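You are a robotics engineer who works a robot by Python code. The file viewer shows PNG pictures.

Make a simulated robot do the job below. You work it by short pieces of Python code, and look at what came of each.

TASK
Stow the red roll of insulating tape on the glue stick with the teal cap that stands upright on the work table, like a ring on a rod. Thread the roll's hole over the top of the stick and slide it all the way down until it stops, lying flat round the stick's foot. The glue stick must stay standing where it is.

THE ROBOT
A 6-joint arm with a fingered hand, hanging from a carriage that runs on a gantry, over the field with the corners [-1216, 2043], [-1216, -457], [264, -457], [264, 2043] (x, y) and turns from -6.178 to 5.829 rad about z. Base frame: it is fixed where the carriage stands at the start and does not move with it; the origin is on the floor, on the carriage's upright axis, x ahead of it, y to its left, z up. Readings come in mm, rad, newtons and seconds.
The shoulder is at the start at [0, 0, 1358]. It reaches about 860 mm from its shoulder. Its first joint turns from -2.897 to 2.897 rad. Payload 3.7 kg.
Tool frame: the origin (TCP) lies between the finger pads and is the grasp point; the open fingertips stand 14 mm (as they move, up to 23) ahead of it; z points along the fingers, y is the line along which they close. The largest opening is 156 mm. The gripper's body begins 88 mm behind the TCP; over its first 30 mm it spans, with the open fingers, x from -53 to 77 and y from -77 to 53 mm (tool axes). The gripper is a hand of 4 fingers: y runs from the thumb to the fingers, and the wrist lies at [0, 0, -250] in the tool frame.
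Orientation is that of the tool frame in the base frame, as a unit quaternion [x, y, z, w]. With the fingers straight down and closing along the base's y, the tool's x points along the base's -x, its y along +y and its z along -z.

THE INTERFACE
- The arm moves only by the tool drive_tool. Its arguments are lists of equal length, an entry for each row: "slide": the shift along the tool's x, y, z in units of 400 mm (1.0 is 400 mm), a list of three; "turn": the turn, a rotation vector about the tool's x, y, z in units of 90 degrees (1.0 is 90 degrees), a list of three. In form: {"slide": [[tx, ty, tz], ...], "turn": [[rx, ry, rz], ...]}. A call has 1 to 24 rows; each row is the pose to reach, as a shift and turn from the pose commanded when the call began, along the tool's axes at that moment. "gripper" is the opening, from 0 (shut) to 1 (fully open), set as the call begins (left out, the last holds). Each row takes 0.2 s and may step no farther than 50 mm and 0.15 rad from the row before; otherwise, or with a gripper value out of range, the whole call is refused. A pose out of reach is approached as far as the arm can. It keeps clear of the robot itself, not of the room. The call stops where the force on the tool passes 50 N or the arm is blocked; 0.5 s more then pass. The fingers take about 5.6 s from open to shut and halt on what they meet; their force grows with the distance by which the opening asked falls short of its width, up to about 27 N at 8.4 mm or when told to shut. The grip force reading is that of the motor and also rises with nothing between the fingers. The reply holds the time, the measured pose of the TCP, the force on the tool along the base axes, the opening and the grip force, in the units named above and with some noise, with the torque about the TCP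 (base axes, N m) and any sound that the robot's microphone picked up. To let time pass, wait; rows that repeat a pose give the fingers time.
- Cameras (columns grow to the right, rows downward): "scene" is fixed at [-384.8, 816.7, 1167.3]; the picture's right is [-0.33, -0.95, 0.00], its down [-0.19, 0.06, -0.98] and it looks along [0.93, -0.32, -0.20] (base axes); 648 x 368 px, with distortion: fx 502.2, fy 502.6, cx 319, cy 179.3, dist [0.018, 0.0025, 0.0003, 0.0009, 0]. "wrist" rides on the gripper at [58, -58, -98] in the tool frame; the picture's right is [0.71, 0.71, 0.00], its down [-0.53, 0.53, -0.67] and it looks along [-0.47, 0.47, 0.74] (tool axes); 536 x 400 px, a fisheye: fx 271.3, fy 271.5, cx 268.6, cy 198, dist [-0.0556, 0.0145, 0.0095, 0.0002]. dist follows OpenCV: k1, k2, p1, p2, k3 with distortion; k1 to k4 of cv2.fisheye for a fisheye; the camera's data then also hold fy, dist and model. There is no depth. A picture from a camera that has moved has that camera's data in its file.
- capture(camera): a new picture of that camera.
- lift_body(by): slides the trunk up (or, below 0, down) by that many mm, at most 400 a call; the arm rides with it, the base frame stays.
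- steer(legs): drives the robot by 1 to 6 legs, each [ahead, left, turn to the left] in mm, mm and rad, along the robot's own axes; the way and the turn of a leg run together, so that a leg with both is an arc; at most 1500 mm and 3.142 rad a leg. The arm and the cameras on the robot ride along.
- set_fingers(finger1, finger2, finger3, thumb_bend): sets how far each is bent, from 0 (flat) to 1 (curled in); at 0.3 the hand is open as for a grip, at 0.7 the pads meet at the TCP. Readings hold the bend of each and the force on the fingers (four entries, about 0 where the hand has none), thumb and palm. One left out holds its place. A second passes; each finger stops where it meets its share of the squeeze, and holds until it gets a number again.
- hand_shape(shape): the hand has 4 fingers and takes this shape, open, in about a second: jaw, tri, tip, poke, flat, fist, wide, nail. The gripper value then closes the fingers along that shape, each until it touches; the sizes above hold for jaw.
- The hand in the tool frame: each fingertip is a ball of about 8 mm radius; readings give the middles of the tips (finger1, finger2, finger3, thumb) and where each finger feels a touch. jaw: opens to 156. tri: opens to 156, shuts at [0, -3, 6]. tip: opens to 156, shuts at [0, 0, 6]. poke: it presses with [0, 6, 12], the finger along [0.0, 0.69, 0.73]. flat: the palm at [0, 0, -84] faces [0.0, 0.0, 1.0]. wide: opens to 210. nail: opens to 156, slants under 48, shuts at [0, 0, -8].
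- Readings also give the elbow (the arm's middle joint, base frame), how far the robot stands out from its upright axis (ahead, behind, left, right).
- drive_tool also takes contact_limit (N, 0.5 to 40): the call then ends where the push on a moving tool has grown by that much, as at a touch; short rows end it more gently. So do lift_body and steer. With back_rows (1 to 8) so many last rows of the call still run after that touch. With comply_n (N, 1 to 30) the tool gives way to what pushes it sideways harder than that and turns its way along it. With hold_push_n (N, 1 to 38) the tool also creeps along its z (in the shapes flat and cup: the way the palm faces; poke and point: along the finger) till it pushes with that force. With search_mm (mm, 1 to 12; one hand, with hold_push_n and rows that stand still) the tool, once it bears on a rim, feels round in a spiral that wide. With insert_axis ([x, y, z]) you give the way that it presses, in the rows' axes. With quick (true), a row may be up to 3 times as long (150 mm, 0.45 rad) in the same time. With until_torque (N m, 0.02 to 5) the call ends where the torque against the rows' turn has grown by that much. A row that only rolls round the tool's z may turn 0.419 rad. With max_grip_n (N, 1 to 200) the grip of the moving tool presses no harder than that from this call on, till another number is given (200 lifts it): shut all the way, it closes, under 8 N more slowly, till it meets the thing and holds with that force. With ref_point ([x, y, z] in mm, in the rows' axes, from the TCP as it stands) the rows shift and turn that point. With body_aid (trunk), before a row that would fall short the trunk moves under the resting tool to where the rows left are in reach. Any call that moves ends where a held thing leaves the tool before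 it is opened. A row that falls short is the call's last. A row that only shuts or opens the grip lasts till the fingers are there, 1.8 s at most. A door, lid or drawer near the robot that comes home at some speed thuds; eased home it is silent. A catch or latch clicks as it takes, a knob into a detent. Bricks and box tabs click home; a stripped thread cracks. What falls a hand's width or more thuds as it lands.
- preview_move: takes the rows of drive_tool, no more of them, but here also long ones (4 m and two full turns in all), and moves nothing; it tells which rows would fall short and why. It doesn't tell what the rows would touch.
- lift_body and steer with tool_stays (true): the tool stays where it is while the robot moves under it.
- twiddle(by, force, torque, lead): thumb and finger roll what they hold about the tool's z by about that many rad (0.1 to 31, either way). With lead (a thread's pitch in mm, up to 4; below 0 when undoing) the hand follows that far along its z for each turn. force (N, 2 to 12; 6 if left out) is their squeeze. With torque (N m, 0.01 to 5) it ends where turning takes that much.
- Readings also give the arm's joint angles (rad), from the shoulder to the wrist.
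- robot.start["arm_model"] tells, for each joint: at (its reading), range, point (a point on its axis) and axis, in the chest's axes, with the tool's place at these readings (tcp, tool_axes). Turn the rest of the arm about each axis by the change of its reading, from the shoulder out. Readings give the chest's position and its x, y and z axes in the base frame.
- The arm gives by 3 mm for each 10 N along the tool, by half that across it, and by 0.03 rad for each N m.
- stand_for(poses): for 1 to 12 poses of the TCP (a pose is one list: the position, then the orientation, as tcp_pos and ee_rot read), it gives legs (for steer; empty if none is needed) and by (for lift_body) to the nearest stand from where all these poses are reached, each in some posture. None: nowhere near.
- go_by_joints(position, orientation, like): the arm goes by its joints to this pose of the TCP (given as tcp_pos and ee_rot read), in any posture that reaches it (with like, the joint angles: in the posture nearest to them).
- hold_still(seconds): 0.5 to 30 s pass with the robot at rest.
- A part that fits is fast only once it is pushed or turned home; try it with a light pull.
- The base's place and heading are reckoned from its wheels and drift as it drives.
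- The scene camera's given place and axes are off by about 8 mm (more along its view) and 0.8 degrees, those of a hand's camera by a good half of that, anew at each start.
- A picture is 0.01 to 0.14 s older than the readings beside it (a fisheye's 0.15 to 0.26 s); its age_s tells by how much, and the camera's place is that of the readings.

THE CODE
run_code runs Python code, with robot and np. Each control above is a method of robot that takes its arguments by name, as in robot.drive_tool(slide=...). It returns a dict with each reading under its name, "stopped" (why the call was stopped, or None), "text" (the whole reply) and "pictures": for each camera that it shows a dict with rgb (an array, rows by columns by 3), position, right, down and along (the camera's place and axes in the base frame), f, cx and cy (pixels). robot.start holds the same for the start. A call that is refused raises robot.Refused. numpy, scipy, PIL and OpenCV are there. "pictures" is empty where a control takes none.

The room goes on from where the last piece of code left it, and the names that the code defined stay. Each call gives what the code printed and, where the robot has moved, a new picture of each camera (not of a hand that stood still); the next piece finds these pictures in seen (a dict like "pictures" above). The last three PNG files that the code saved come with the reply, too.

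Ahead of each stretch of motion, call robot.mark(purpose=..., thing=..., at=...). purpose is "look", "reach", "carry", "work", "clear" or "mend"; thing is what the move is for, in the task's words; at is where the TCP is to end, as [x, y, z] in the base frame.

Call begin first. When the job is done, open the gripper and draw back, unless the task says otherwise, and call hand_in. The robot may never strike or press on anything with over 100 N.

Request:
begin()

```text
The code runs in /workdir/runs/start0.
t: 0.0
tcp_pos: [319.5, 325.2, 904.1]
ee_rot: [0.0, 1.0, 0.0, 0.0]
force: [-0.4, 0.1, 0.4]
ft_torque: [-0.02, -0.02, -0.01]
gripper_width: 155.6
grasp_force: 0.0
shape: jaw
bend: [0.3, 0.3, 0.3, 0.3]
finger forces: [0.0, 0.1, 0.0, 0.1, 0.0, 0.0]
fingertips: [[86.4, -0.2, 6.3], [0.5, 86.1, 6.0], [-86.3, -0.2, 6.9], [-0.1, -85.8, 5.3]]
joint angles: [-0.796, 0.515, 0.0, 1.464, -0.002, -1.979, -0.775]
elbow: [137.8, 141.8, 1081.6]
trunk travel left (down, up): [-505.0, 174.0]
robot x, y, heading: [-1.3, 0.8, 0.003]
stands out: [414.0, 94.0, 420.0, 94.0]
chest position: [0.1, 0.5, 1358.2]
chest axes: [[1.0, 0.0, 0.0], [0.0, 1.0, 0.0], [0.0, 0.0, 1.0]]
at 0 s; pictures: scene, wrist
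```

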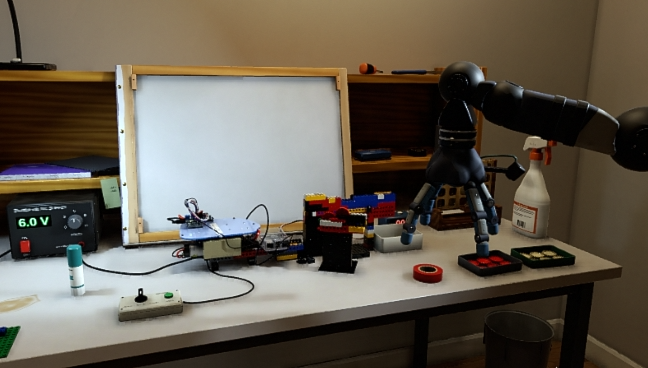

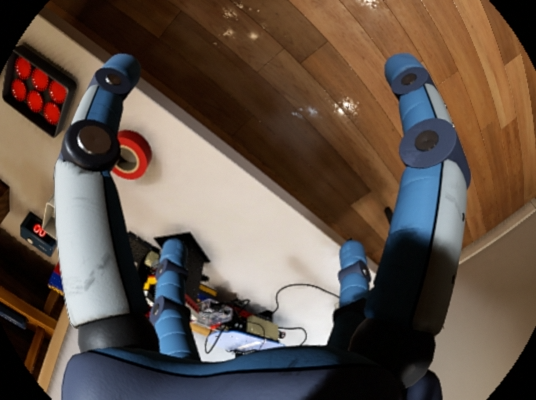

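```python
import cv2, json
from PIL import Image
S=robot.start
print(S.keys())
for k,v in S.items():
    if k not in('pictures','text'): print(k,v)
for c,p in S['pictures'].items():
    print(c,{k:(v if k!='rgb' else v.shape) for k,v in p.items()})
def crop(p,x0,y0,x1,y1,s,name):
    im=p['rgb'] if isinstance(p,dict) else p
    c=cv2.resize(np.ascontiguousarray(im[y0:y1,x0:x1]),None,fx=s,fy=s,interpolation=cv2.INTER_CUBIC)
    Image.fromarray(c.astype(np.uint8)).save(name)
sc=S['pictures']['scene']; wr=S['pictures']['wrist']
crop(sc,0,0,648,368,2.5,'a.png')
crop(sc,40,225,130,315,10,'b.png')
crop(sc,395,245,465,300,12,'c.png')
```

```text
dict_keys(['stopped', 'text', 't', 'tcp_pos', 'ee_rot', 'force', 'ft_torque', 'gripper_width', 'grasp_force', 'shape', 'bend', 'finger forces', 'fingertips', 'joint angles', 'elbow', 'trunk travel left (down, up)', 'robot x, y, heading', 'stands out', 'chest position', 'chest axes', 'pictures', 'arm_model'])
stopped None
t 0.0
tcp_pos [319.5, 325.2, 904.1]
ee_rot [0.0, 1.0, 0.0, 0.0]
force [-0.4, 0.1, 0.4]
ft_torque [-0.02, -0.02, -0.01]
gripper_width 155.6
grasp_force 0.0
shape jaw
bend [0.3, 0.3, 0.3, 0.3]
finger forces [0.0, 0.1, 0.0, 0.1, 0.0, 0.0]
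fingertips [[86.4, -0.2, 6.3], [0.5, 86.1, 6.0], [-86.3, -0.2, 6.9], [-0.1, -85.8, 5.3]]
joint angles [-0.796, 0.515, 0.0, 1.464, -0.002, -1.979, -0.775]
elbow [137.8, 141.8, 1081.6]
trunk travel left (down, up) [-505.0, 174.0]
robot x, y, heading [-1.3, 0.8, 0.003]
stands out [414.0, 94.0, 420.0, 94.0]
chest position [0.1, 0.5, 1358.2]
chest axes [[1.0, 0.0, 0.0], [0.0, 1.0, 0.0], [0.0, 0.0, 1.0]]
arm_model {'at': [-0.79535, 0.51522, 0.0, 1.46398, -0.00157, -1.97938, -0.77405], 'range': [[-2.86234, 2.86234], [-1.15192, 2.16421], [0.0, 0.0], [0.03491, 2.56563], [-1.46608, 1.46608], [-2.00713, 2.00713], [-3.00197, 3.00197]], 'point': [[0.0, 0.0, 98.4], [0.0, 0.0, 0.0], [35.1, 35.8, -88.6], [138.5, 141.3, -278.0], [271.9, 277.3, -233.8], [318.8, 325.3, -204.7], [318.8, 325.3, -274.7]], 'axis': [[0.0, 0.0, -1.0], [0.7141, -0.7, 0.0], [0.0, 0.0, 0.0], [0.7141, -0.7, 0.0], [0.2781, 0.2837, -0.9177], [0.7151, -0.699, 0.0006], [0.0004, -0.0004, -1.0]], 'slides': [False, False, False, False, False, False, False], 'tcp': [318.9, 325.2, -455.1], 'tool_axes': [[-1.0, 0.0, -0.0004], [0.0, 1.0, -0.0004], [0.0004, -0.0004, -1.0]]}
scene {'position': array([-384.8,  816.7, 1167.3]), 'right': array([-0.3254, -0.9456,  0.    ]), 'down': array([-0.1882,  0.0648, -0.98  ]), 'along': array([ 0.9266, -0.3189, -0.1991]), 'f': 502.2, 'cx': 319.0, 'cy': 179.3, 'fy': 502.6, 'dist': array([0.018 , 0.0025, 0.0003, 0.0009, 0.    ]), 'model': 'radial', 'age_s': 0.097, 'rgb': (368, 648, 3)}
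wrist {'position': array([ 259.7,  266.5, 1002. ]), 'right': array([-7.066e-01,  7.076e-01, -7.000e-04]), 'down': array([0.5266, 0.5266, 0.6673]), 'along': array([ 0.4726,  0.4712, -0.7447]), 'f': 271.3, 'cx': 268.6, 'cy': 198.0, 'fy': 271.5, 'dist': array([-0.0556,  0.0145,  0.0095,  0.0002]), 'model': 'fisheye', 'age_s': 0.175, 'rgb': (400, 536, 3)}
at 0 s; pictures: a.png, b.png, c.png
```

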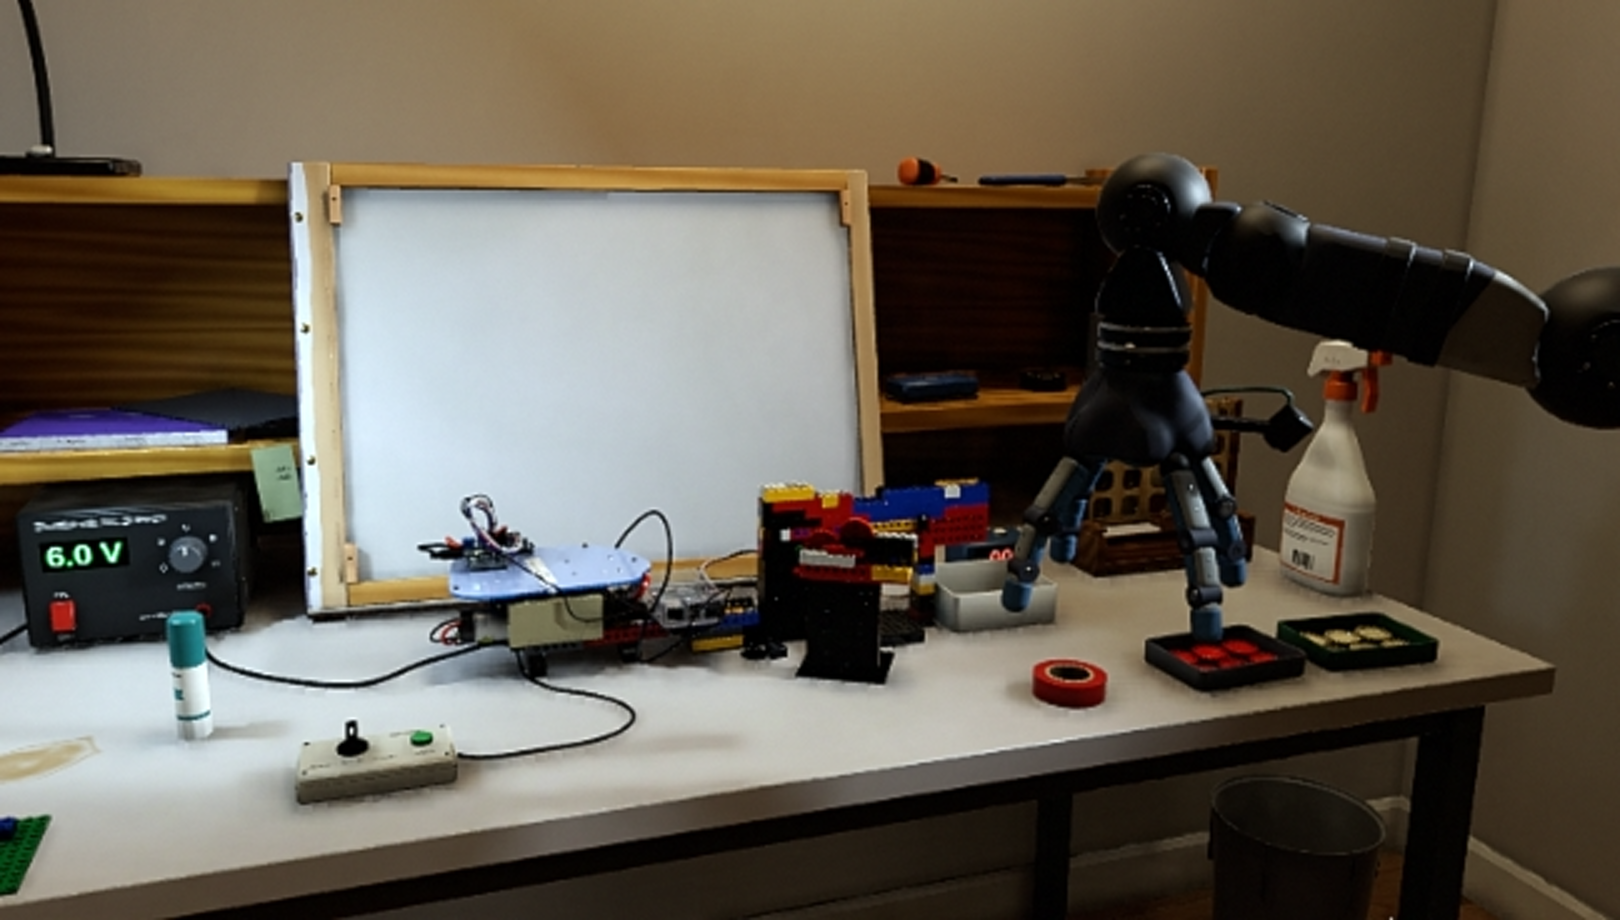

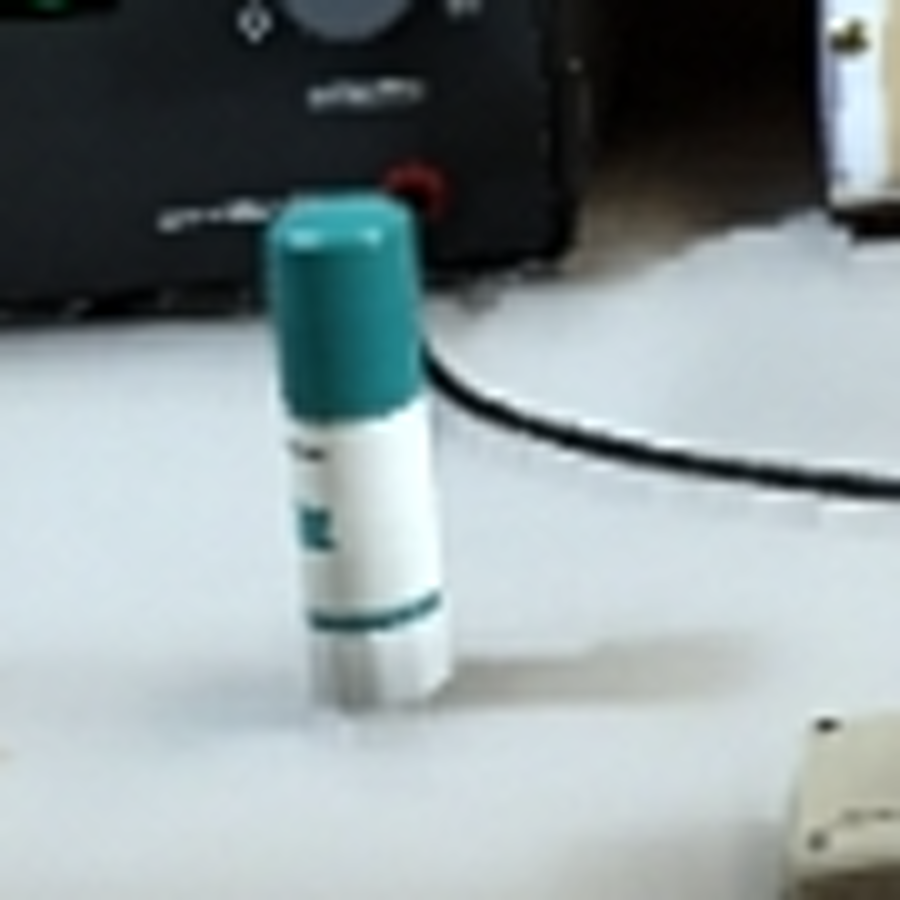

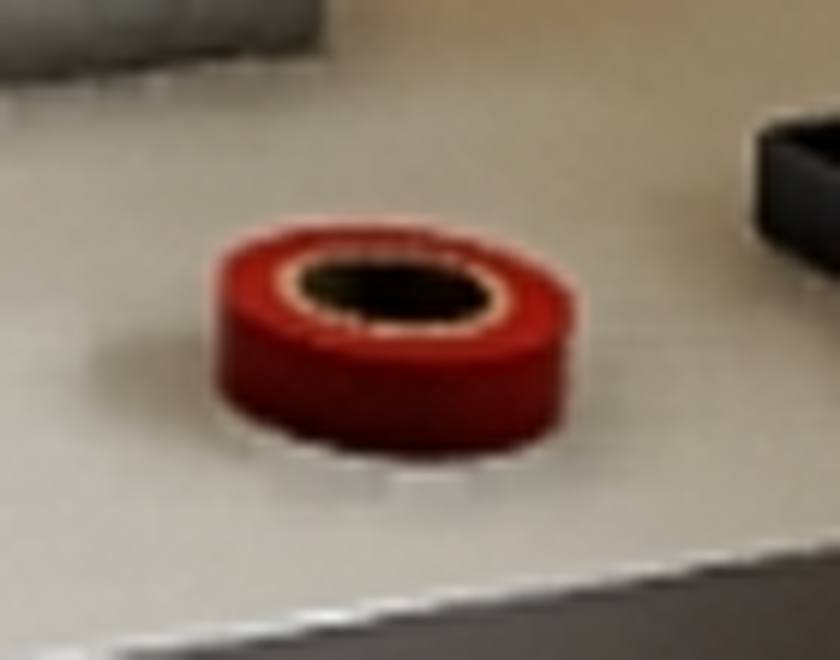

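```python
from scipy.spatial.transform import Rotation as Rot
from scipy.optimize import least_squares
def K(p): return np.array([[p['f'],0,p['cx']],[0,p['fy'],p['cy']],[0,0,1.]])
def Rc(p):
    M=np.array([p['right'],p['down'],p['along']],float).T
    u,_,v=np.linalg.svd(M); return u@v
def proj_c(p,X):
    X=np.atleast_2d(X).astype(float)
    if p['model']=='fisheye':
        r=np.hypot(X[:,0],X[:,1]); th=np.arctan2(r,X[:,2]); k=p['dist']
        td=th*(1+k[0]*th**2+k[1]*th**4+k[2]*th**6+k[3]*th**8)
        s=td/np.maximum(r,1e-9)
        return np.c_[p['f']*X[:,0]*s+p['cx'],p['fy']*X[:,1]*s+p['cy']]
    return cv2.projectPoints(X.reshape(-1,1,3),np.zeros(3),np.zeros(3),K(p),np.array(p['dist'],float))[0].reshape(-1,2)
def proj(p,P):
    return proj_c(p,(np.atleast_2d(P)-p['position'])@Rc(p))
def ray_c(p,uv):
    uv=np.atleast_2d(np.array(uv,float))
    if p['model']=='fisheye':
        x=(uv[:,0]-p['cx'])/p['f']; y=(uv[:,1]-p['cy'])/p['fy']; td=np.hypot(x,y); th=td.copy(); k=p['dist']
        for _ in range(30):
            f=th*(1+k[0]*th**2+k[1]*th**4+k[2]*th**6+k[3]*th**8)-td
            th-=f/(1+3*k[0]*th**2+5*k[1]*th**4+7*k[2]*th**6+9*k[3]*th**8)
        s=np.sin(th)/np.maximum(td,1e-9)
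        return np.c_[x*s,y*s,np.cos(th)]
    n=cv2.undistortPoints(uv.reshape(-1,1,2),K(p),np.array(p['dist'],float)).reshape(-1,2)
    d=np.c_[n,np.ones(len(n))]; return d/np.linalg.norm(d,axis=1)[:,None]
def ray(p,uv): return ray_c(p,uv)@Rc(p).T
def onz(p,uv,z):
    d=ray(p,uv); return p['position']+d*((z-p['position'][2])/d[:,2])[:,None]
def tri(obs):
    A=np.zeros((3,3));b=np.zeros(3)
    for p,uv in obs:
        d=ray(p,uv)[0]; M=np.eye(3)-np.outer(d,d); A+=M;b+=M@p['position']
    X=np.linalg.solve(A,b)
    return X,[np.linalg.norm(np.cross(X-p['position'],ray(p,uv)[0])) for p,uv in obs]
def avg(cam,n=8):
    ps=[robot.capture(camera=cam)['pictures'][cam] for _ in range(n)]
    q=dict(ps[-1]); q['rgb']=np.mean([p['rgb'].astype(np.float32) for p in ps],0)
    for k in('position','right','down','along'): q[k]=np.mean([p[k] for p in ps],0)
    q['sd']=np.std([p['position'] for p in ps],0)
    return q
def crop(p,x0,y0,x1,y1,s,name,pts=None,gam=1.0):
    im=p['rgb'] if isinstance(p,dict) else p
    c=cv2.resize(np.ascontiguousarray(im[y0:y1,x0:x1]).astype(np.float32),None,fx=s,fy=s,interpolation=cv2.INTER_CUBIC)
    c=np.ascontiguousarray((255*(np.clip(c,0,255)/255)**gam).astype(np.uint8))
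    if pts is not None:
        for P,col in pts:
            for u,v in np.atleast_2d(P):
                cv2.circle(c,(int(round((u-x0+.5)*s-.5)),int(round((v-y0+.5)*s-.5))),1,col,-1)
    Image.fromarray(c).save(name)
sc0=avg('scene'); wr0=avg('wrist')
print(wr0['position'],wr0['sd'])
crop(wr0,0,0,536,400,3,'a.png')
crop(wr0,95,115,175,195,10,'b.png')
crop(sc0,385,160,525,300,7,'c.png',gam=0.6)
print(tri([(sc0,(395+394/12-.5,245+291/12-.5)),(wr0,(125,158))]))
```

```text
[ 259.7  266.5 1002. ] [0. 0. 0.]
(array([499.36483785, 259.3684014 , 759.17361126]), [np.float64(8.963438477020299), np.float64(8.963438477020519)])
at 0 s; pictures: a.png, b.png, c.png
```

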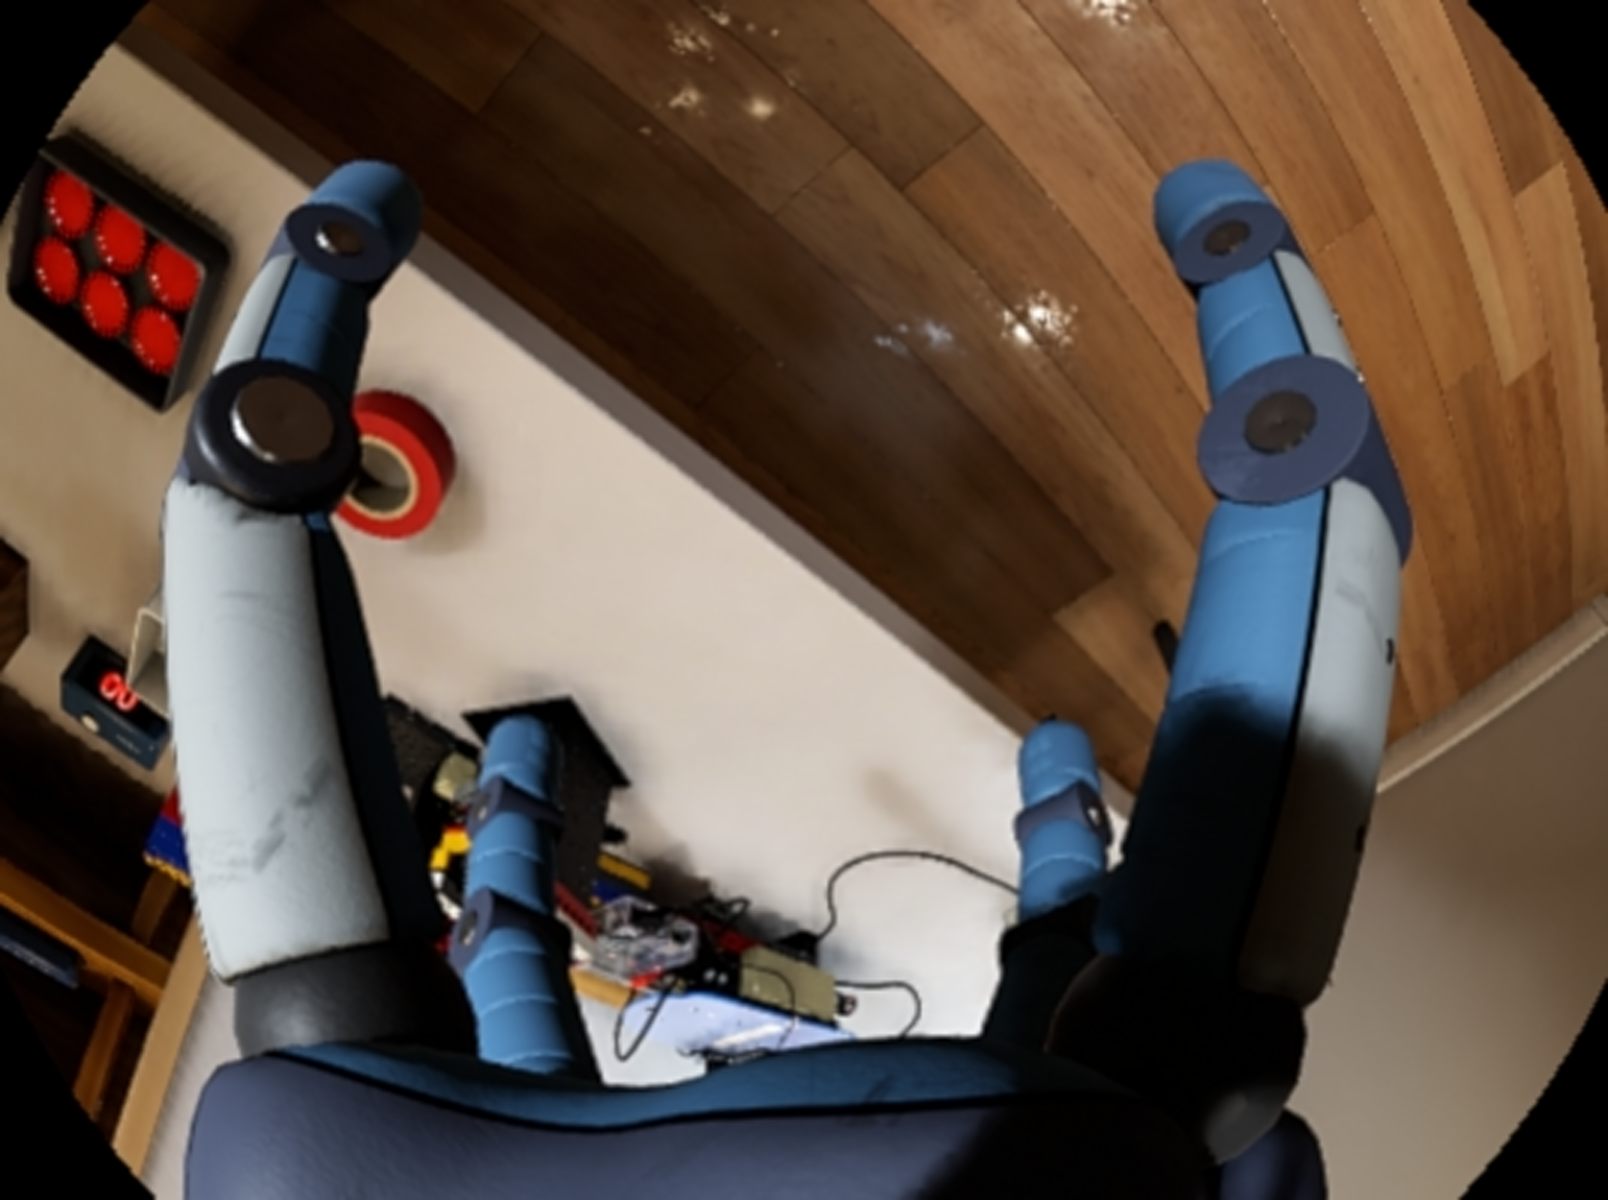

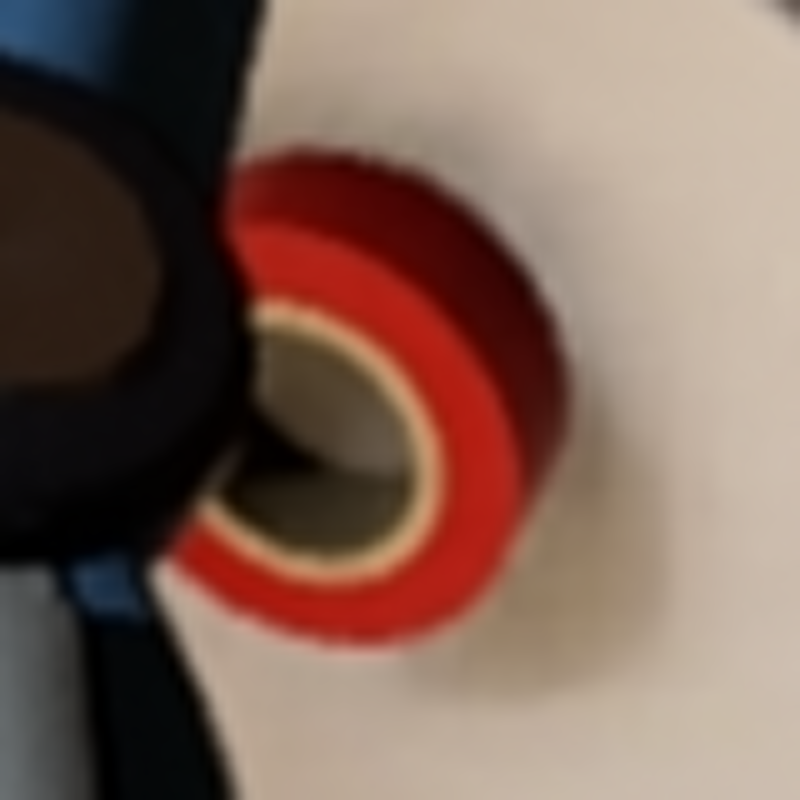

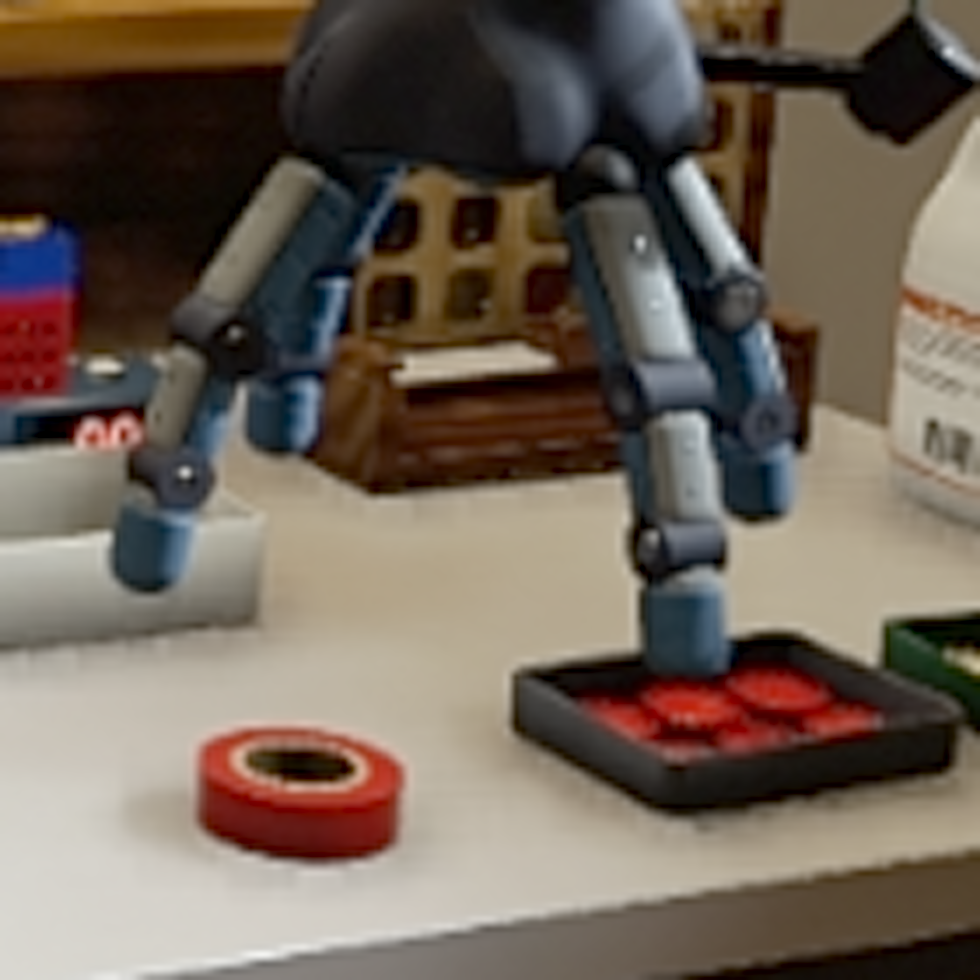

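```python
def pose(r): return np.array(r['tcp_pos'],float),Rot.from_quat(r['ee_rot']).as_matrix()
t0,R0=pose(S)
tips=np.array([[86,0,6],[0,86,6],[-86,0,6],[0,-86,6.]])
W=t0+tips@R0.T
print(proj(sc0,W)); print(proj(wr0,W))
obs_sc=np.array([[385+685/7-.5,160+638/7-.5],[385+150/7-.5,160+553/7-.5],[385+283/7-.5,160+422/7-.5],[385+758/7-.5,160+487/7-.5]])
print(obs_sc-proj(sc0,W))
crop(wr0,0,0,536,400,3,'a.png',pts=[(proj(wr0,W),(255,255,0))])
for z in (740,750,760,770):
    print(z,onz(sc0,(40+38.2-.5,225+68.3-.5),z),onz(sc0,(427.3,268.8),z+19),onz(wr0,(125,158.5),z+19))
```

```text
[[488.57259585 253.71905723]
 [411.8526362  242.52894441]
 [429.77531939 223.73561802]
 [498.36879208 232.45025158]]
[[410.65926401  74.51190211]
 [357.04582599 254.38105   ]
 [178.57989079 254.26069996]
 [124.03964651  75.15559083]]
[[-6.21545299 -3.07620008]
 [-5.92406477 -4.02894441]
 [-4.84674796 -3.94990374]
 [-5.58307779 -3.37882301]]
740 [[675.12487581 967.72684501 740.        ]] [[515.72129459 257.86075377 759.        ]] [[490.14965238 254.73917746 759.        ]]
750 [[650.31970671 964.19239977 750.        ]] [[493.66591143 271.54773017 769.        ]] [[480.66612759 255.22316193 769.        ]]
760 [[625.51453761 960.65795453 760.        ]] [[471.61052827 285.23470656 779.        ]] [[471.1826028 255.7071464 779.       ]]
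770 [[600.7093685  957.12350929 770.        ]] [[449.5551451  298.92168296 789.        ]] [[461.69907801 256.19113086 789.        ]]
at 0 s; pictures: a.png
```

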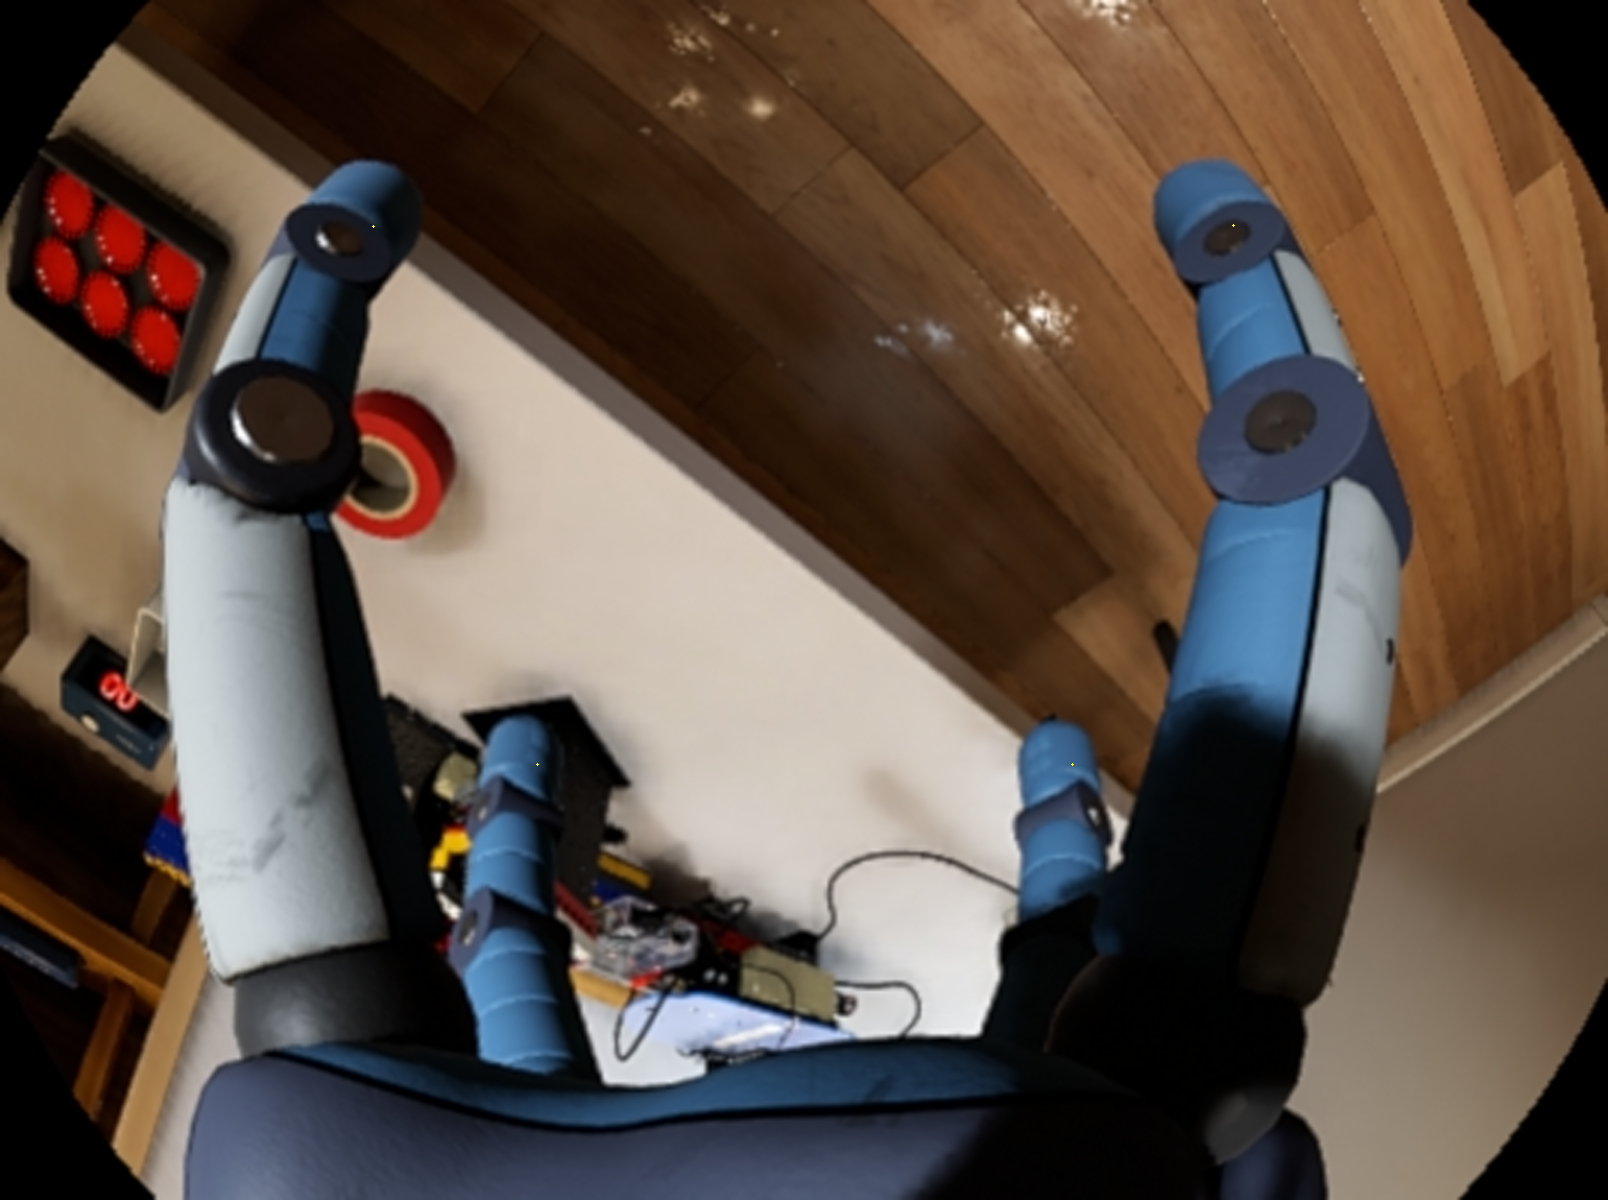

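```python
def montage(p,centers,h,s,name,gam=0.7,cols=4,pts=None):
    im=p['rgb'] if isinstance(p,dict) else p
    pad=np.pad(im.astype(np.float32),((h,h),(h,h),(0,0)))
    tiles=[]
    for (u,v) in centers:
        u=int(u);v=int(v)
        c=cv2.resize(np.ascontiguousarray(pad[v:v+2*h,u:u+2*h]),None,fx=s,fy=s,interpolation=cv2.INTER_CUBIC)
        c=np.ascontiguousarray((255*(np.clip(c,0,255)/255)**gam).astype(np.uint8))
        if pts is not None:
            for P,col in pts:
                for a,b in np.atleast_2d(P):
                    cv2.circle(c,(int(round((a-(u-h)+.5)*s-.5)),int(round((b-(v-h)+.5)*s-.5))),1,col,-1)
        cv2.putText(c,f"{u-h},{v-h}",(3,14),cv2.FONT_HERSHEY_SIMPLEX,.5,(0,255,0),1)
        tiles.append(c)
    while len(tiles)%cols: tiles.append(np.zeros_like(tiles[0]))
    Image.fromarray(np.vstack([np.hstack(tiles[i:i+cols]) for i in range(0,len(tiles),cols)])).save(name)
montage(wr0,[(120,75),(405,75),(175,255),(355,255)],30,10,'a.png',cols=2)
crop(wr0,0,20,230,290,5,'b.png',gam=0.7)
crop(sc0,290,180,540,300,6,'c.png',gam=0.6)
```

```text
at 0 s; pictures: a.png, b.png, c.png
```

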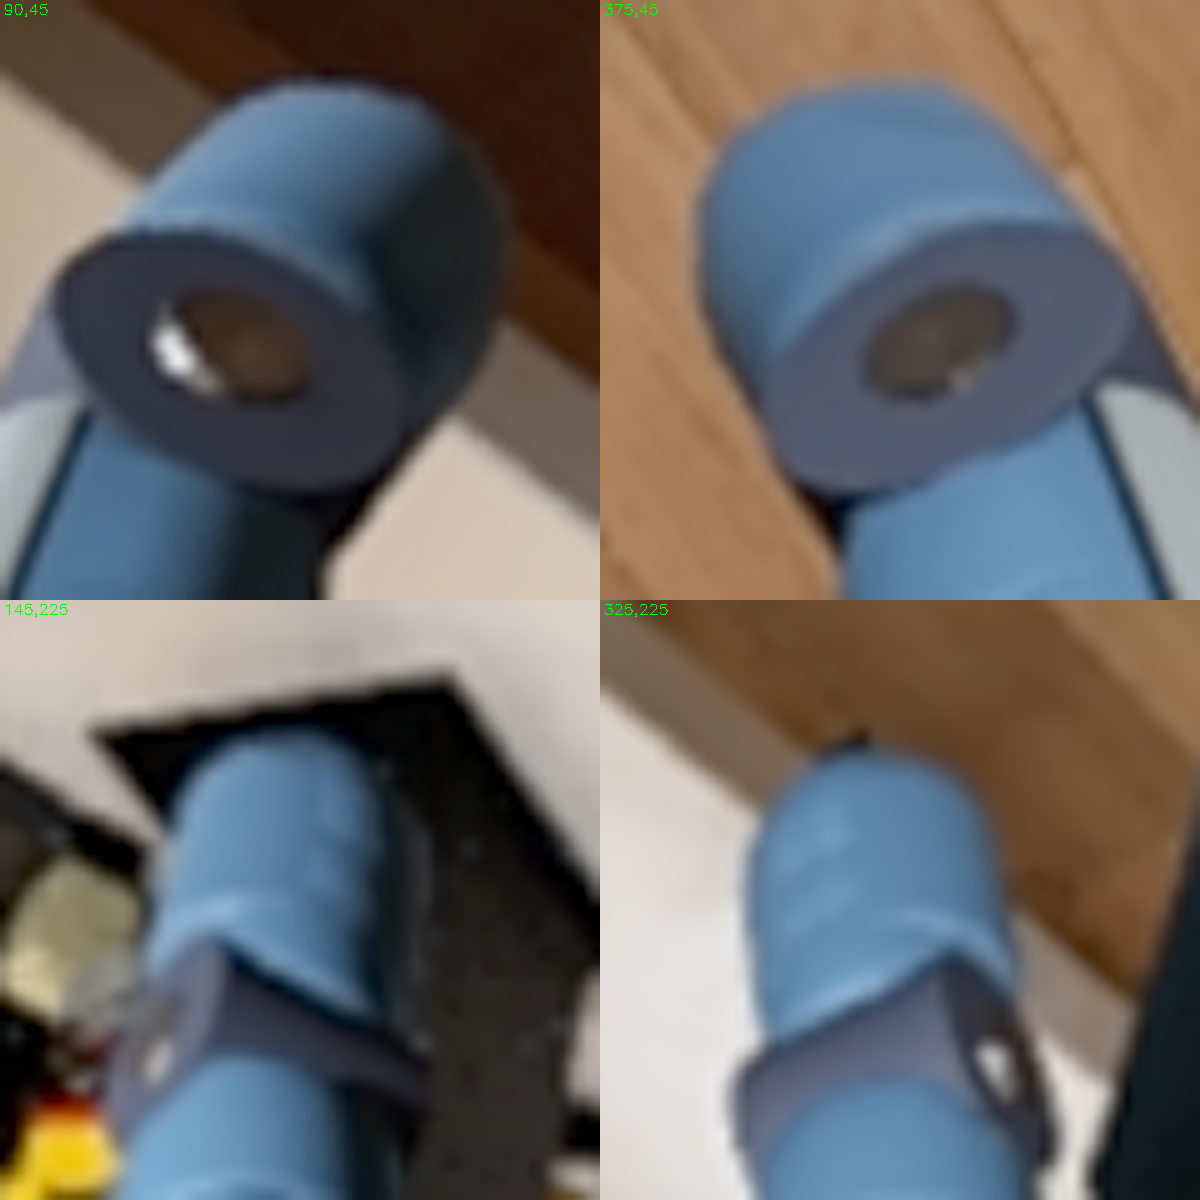

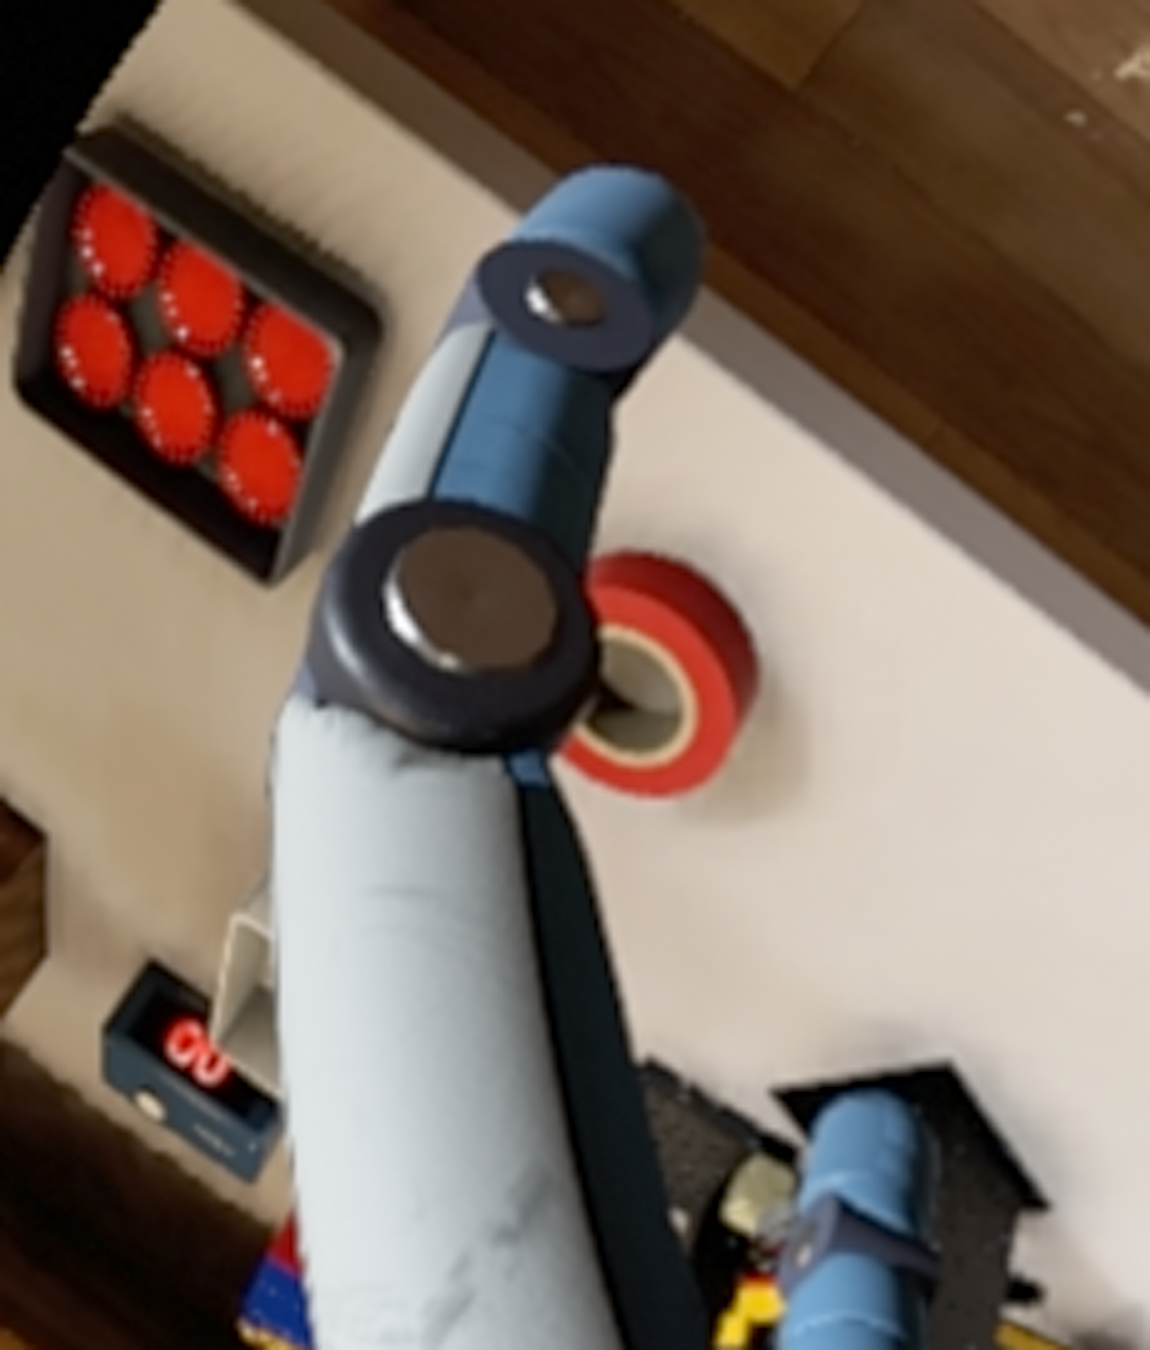

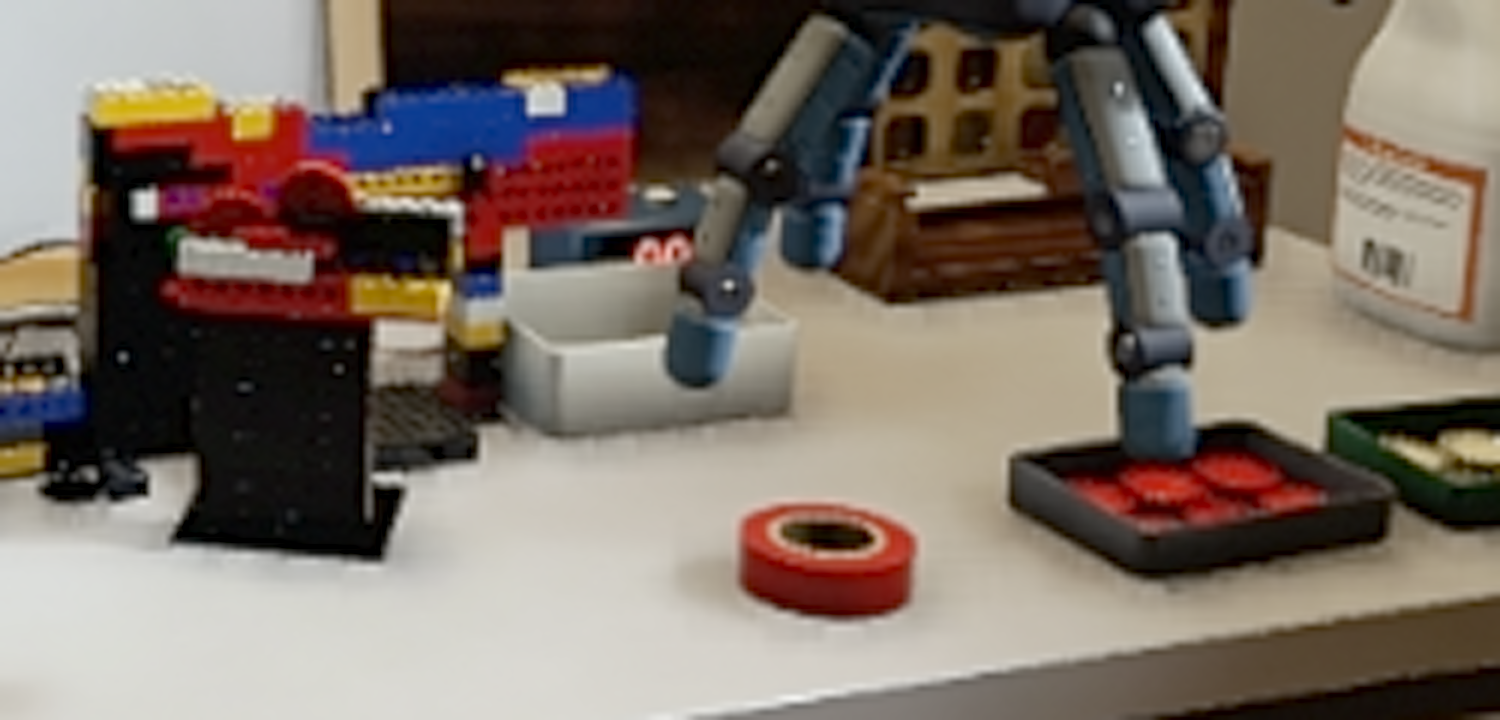

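```python
def px(x0,y0,s): return lambda a,b:(x0+a/s-.5,y0+b/s-.5)
fw=px(0,20,5); fs=px(290,180,6)
pairs={'roll':((125.2,158.4),(427.4,268.8)),
 'b1':(fw(775,1090),fs(407,487)),'b2':(fw(950,1062),fs(385,559)),'b3':(fw(1048,1205),fs(170,543)),
 'btn':(fw(150,1103),fs(658,194)),'boxc':(fw(238,915),fs(795,322)),
 'c1':(fw(176,408),fs(1162,484)),'c2':(fw(95,351),fs(1235,469)),'trc':(fw(272,582),fs(1012,458))}
obs_wr=np.array([[90+35.0-.5,45+24.0-.5],[375+26.0-.5,45+23.5-.5],[145+29.0-.5,225+24.5-.5],[325+27.0-.5,225+26.5-.5]])[[1,3,2,0]]
def adj(p,x):
    q=dict(p); R=Rc(p); R2=R@Rot.from_rotvec(x[3:6]).as_matrix()
    q['position']=p['position']+R@x[:3]; q['right'],q['down'],q['along']=R2.T; return q
names=list(pairs)
X0=np.array([tri([(wr0,pairs[n][0]),(sc0,pairs[n][1])])[0] for n in names])
def res(x):
    w=adj(wr0,x[:6]); s=adj(sc0,x[6:12]); X=x[13:].reshape(-1,3); zt=x[12]
    r=[x[:3]/3,x[3:6]/0.006,x[6:9]/np.array([6,6,10]),x[9:12]/0.01]
    r.append((proj(w,W)-obs_wr).ravel()/1.0); r.append((proj(s,W)-obs_sc).ravel()/0.6)
    r.append((proj(w,X)-[pairs[n][0] for n in names]).ravel()/0.6); r.append((proj(s,X)-[pairs[n][1] for n in names]).ravel()/0.5)
    r.append((X[1:4,2]-zt-1)/1.0); r.append([(X[0,2]-zt-19)/1.5])
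    return np.concatenate(r)
o=least_squares(res,np.r_[np.zeros(12),750,X0.ravel()],x_scale='jac')
np.set_printoptions(precision=3,suppress=True,linewidth=150)
print(o.cost,o.x[:13]); print(dict(zip(names,o.x[13:].reshape(-1,3))))
xw=o.x[:6]; xs=o.x[6:12]; zt=o.x[12]
s=adj(sc0,xs)
foot=onz(s,(40+38.2-.5,225+68.3-.5),zt)[0]; print('foot',foot)
for h in (90,95,100,105): print(h,proj(s,foot+[0,0,h]))
print('top obs',(40+34.2-.5,225+21.8-.5))
f25=px(0,0,2.5)
for n,uv in dict(ctl1=(297,805),ctl2=(458,780),ctl3=(447,745),psu1=(32,650),psu2=(243,630),wheel=(535,680),wheel2=(630,665),lego=(765,645),board=(310,620),edge1=(0,885),edge2=(1553,667),cable=(350,686),cable2=(230,668)).items(): print(n,onz(s,f25(*uv),zt))
```

```text
10.409715984702487 [  2.65    4.781  -2.007   0.008   0.004  -0.007   3.075  -1.732   1.08   -0.011   0.006  -0.008 740.367]
{'roll': array([491.974, 258.419, 759.049]), 'b1': array([618.477, 365.862, 741.969]), 'b2': array([559.038, 400.275, 741.539]), 'b3': array([599.528, 467.933, 740.735]), 'btn': array([821.706, 150.576, 785.98 ]), 'boxc': array([655.38 , 176.04 , 778.853]), 'c1': array([521.34 ,  93.534, 747.772]), 'c2': array([523.041,  58.616, 749.17 ]), 'trc': array([538.981, 149.542, 758.439])}
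foot [637.951 953.015 740.367]
90 [[ 73.519 249.121]]
95 [[ 73.28  246.646]]
100 [[ 73.04  244.166]]
105 [[ 72.8   241.681]]
top obs (73.7, 246.3)
ctl1 [[489.533 873.916 740.367]]
ctl2 [[492.09  765.505 740.367]]
ctl3 [[553.984 768.979 740.367]]
psu1 [[ 878.473 1112.877  740.367]]
psu2 [[874.61  936.085 740.367]]
wheel [[662.311 687.516 740.367]]
wheel2 [[670.652 601.912 740.367]]
lego [[680.428 471.133 740.367]]
board [[884.437 876.414 740.367]]
edge1 [[ 440.84  1040.768  740.367]]
edge2 [[ 411.36  -194.24   740.367]]
cable [[698.643 839.357 740.367]]
cable2 [[774.669 939.435 740.367]]
at 0 s; pictures: none, as the robot has not moved
```

```python
def show(r):
    print({k:r[k] for k in ('stopped','t','tcp_pos','ee_rot','force','ft_torque','gripper_width','grasp_force','bend','finger forces','fingertips','joint angles','robot x, y, heading','chest position') if k in r})
robot.mark(purpose='reach',thing='red roll of insulating tape',at=[455,273,904])
r1=robot.steer(legs=[[135,-52,0]]); show(r1)
wr1=avg('wrist'); sc1=avg('scene')
print(wr1['position'],wr1['right'],wr1['along'])
crop(wr1,0,0,536,400,3,'a.png')
```

```text
{'stopped': None, 't': 1.5, 'tcp_pos': [453.9, 272.0, 903.5], 'ee_rot': [0.001, 1.0, 0.0, 0.0], 'force': [0.9, 0.1, 0.8], 'ft_torque': [0.0, -0.02, 0.03], 'gripper_width': 155.6, 'grasp_force': 0.0, 'bend': [0.3, 0.3, 0.3, 0.3], 'finger forces': [0.0, 0.0, 0.1, 0.0, 0.1, 0.0], 'fingertips': [[86.4, -0.2, 6.3], [0.5, 86.1, 6.0], [-86.3, -0.2, 6.9], [-0.1, -85.8, 5.3]], 'joint angles': [-0.796, 0.515, 0.0, 1.464, -0.002, -1.979, -0.775], 'robot x, y, heading': [131.5, -55.1, 0.003], 'chest position': [134.2, -53.2, 1359.2]}
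[ 396.   212.6 1001.8] [-0.706  0.709  0.   ] [ 0.472  0.471 -0.745]
at 2 s; pictures: scene, wrist, a.png
```

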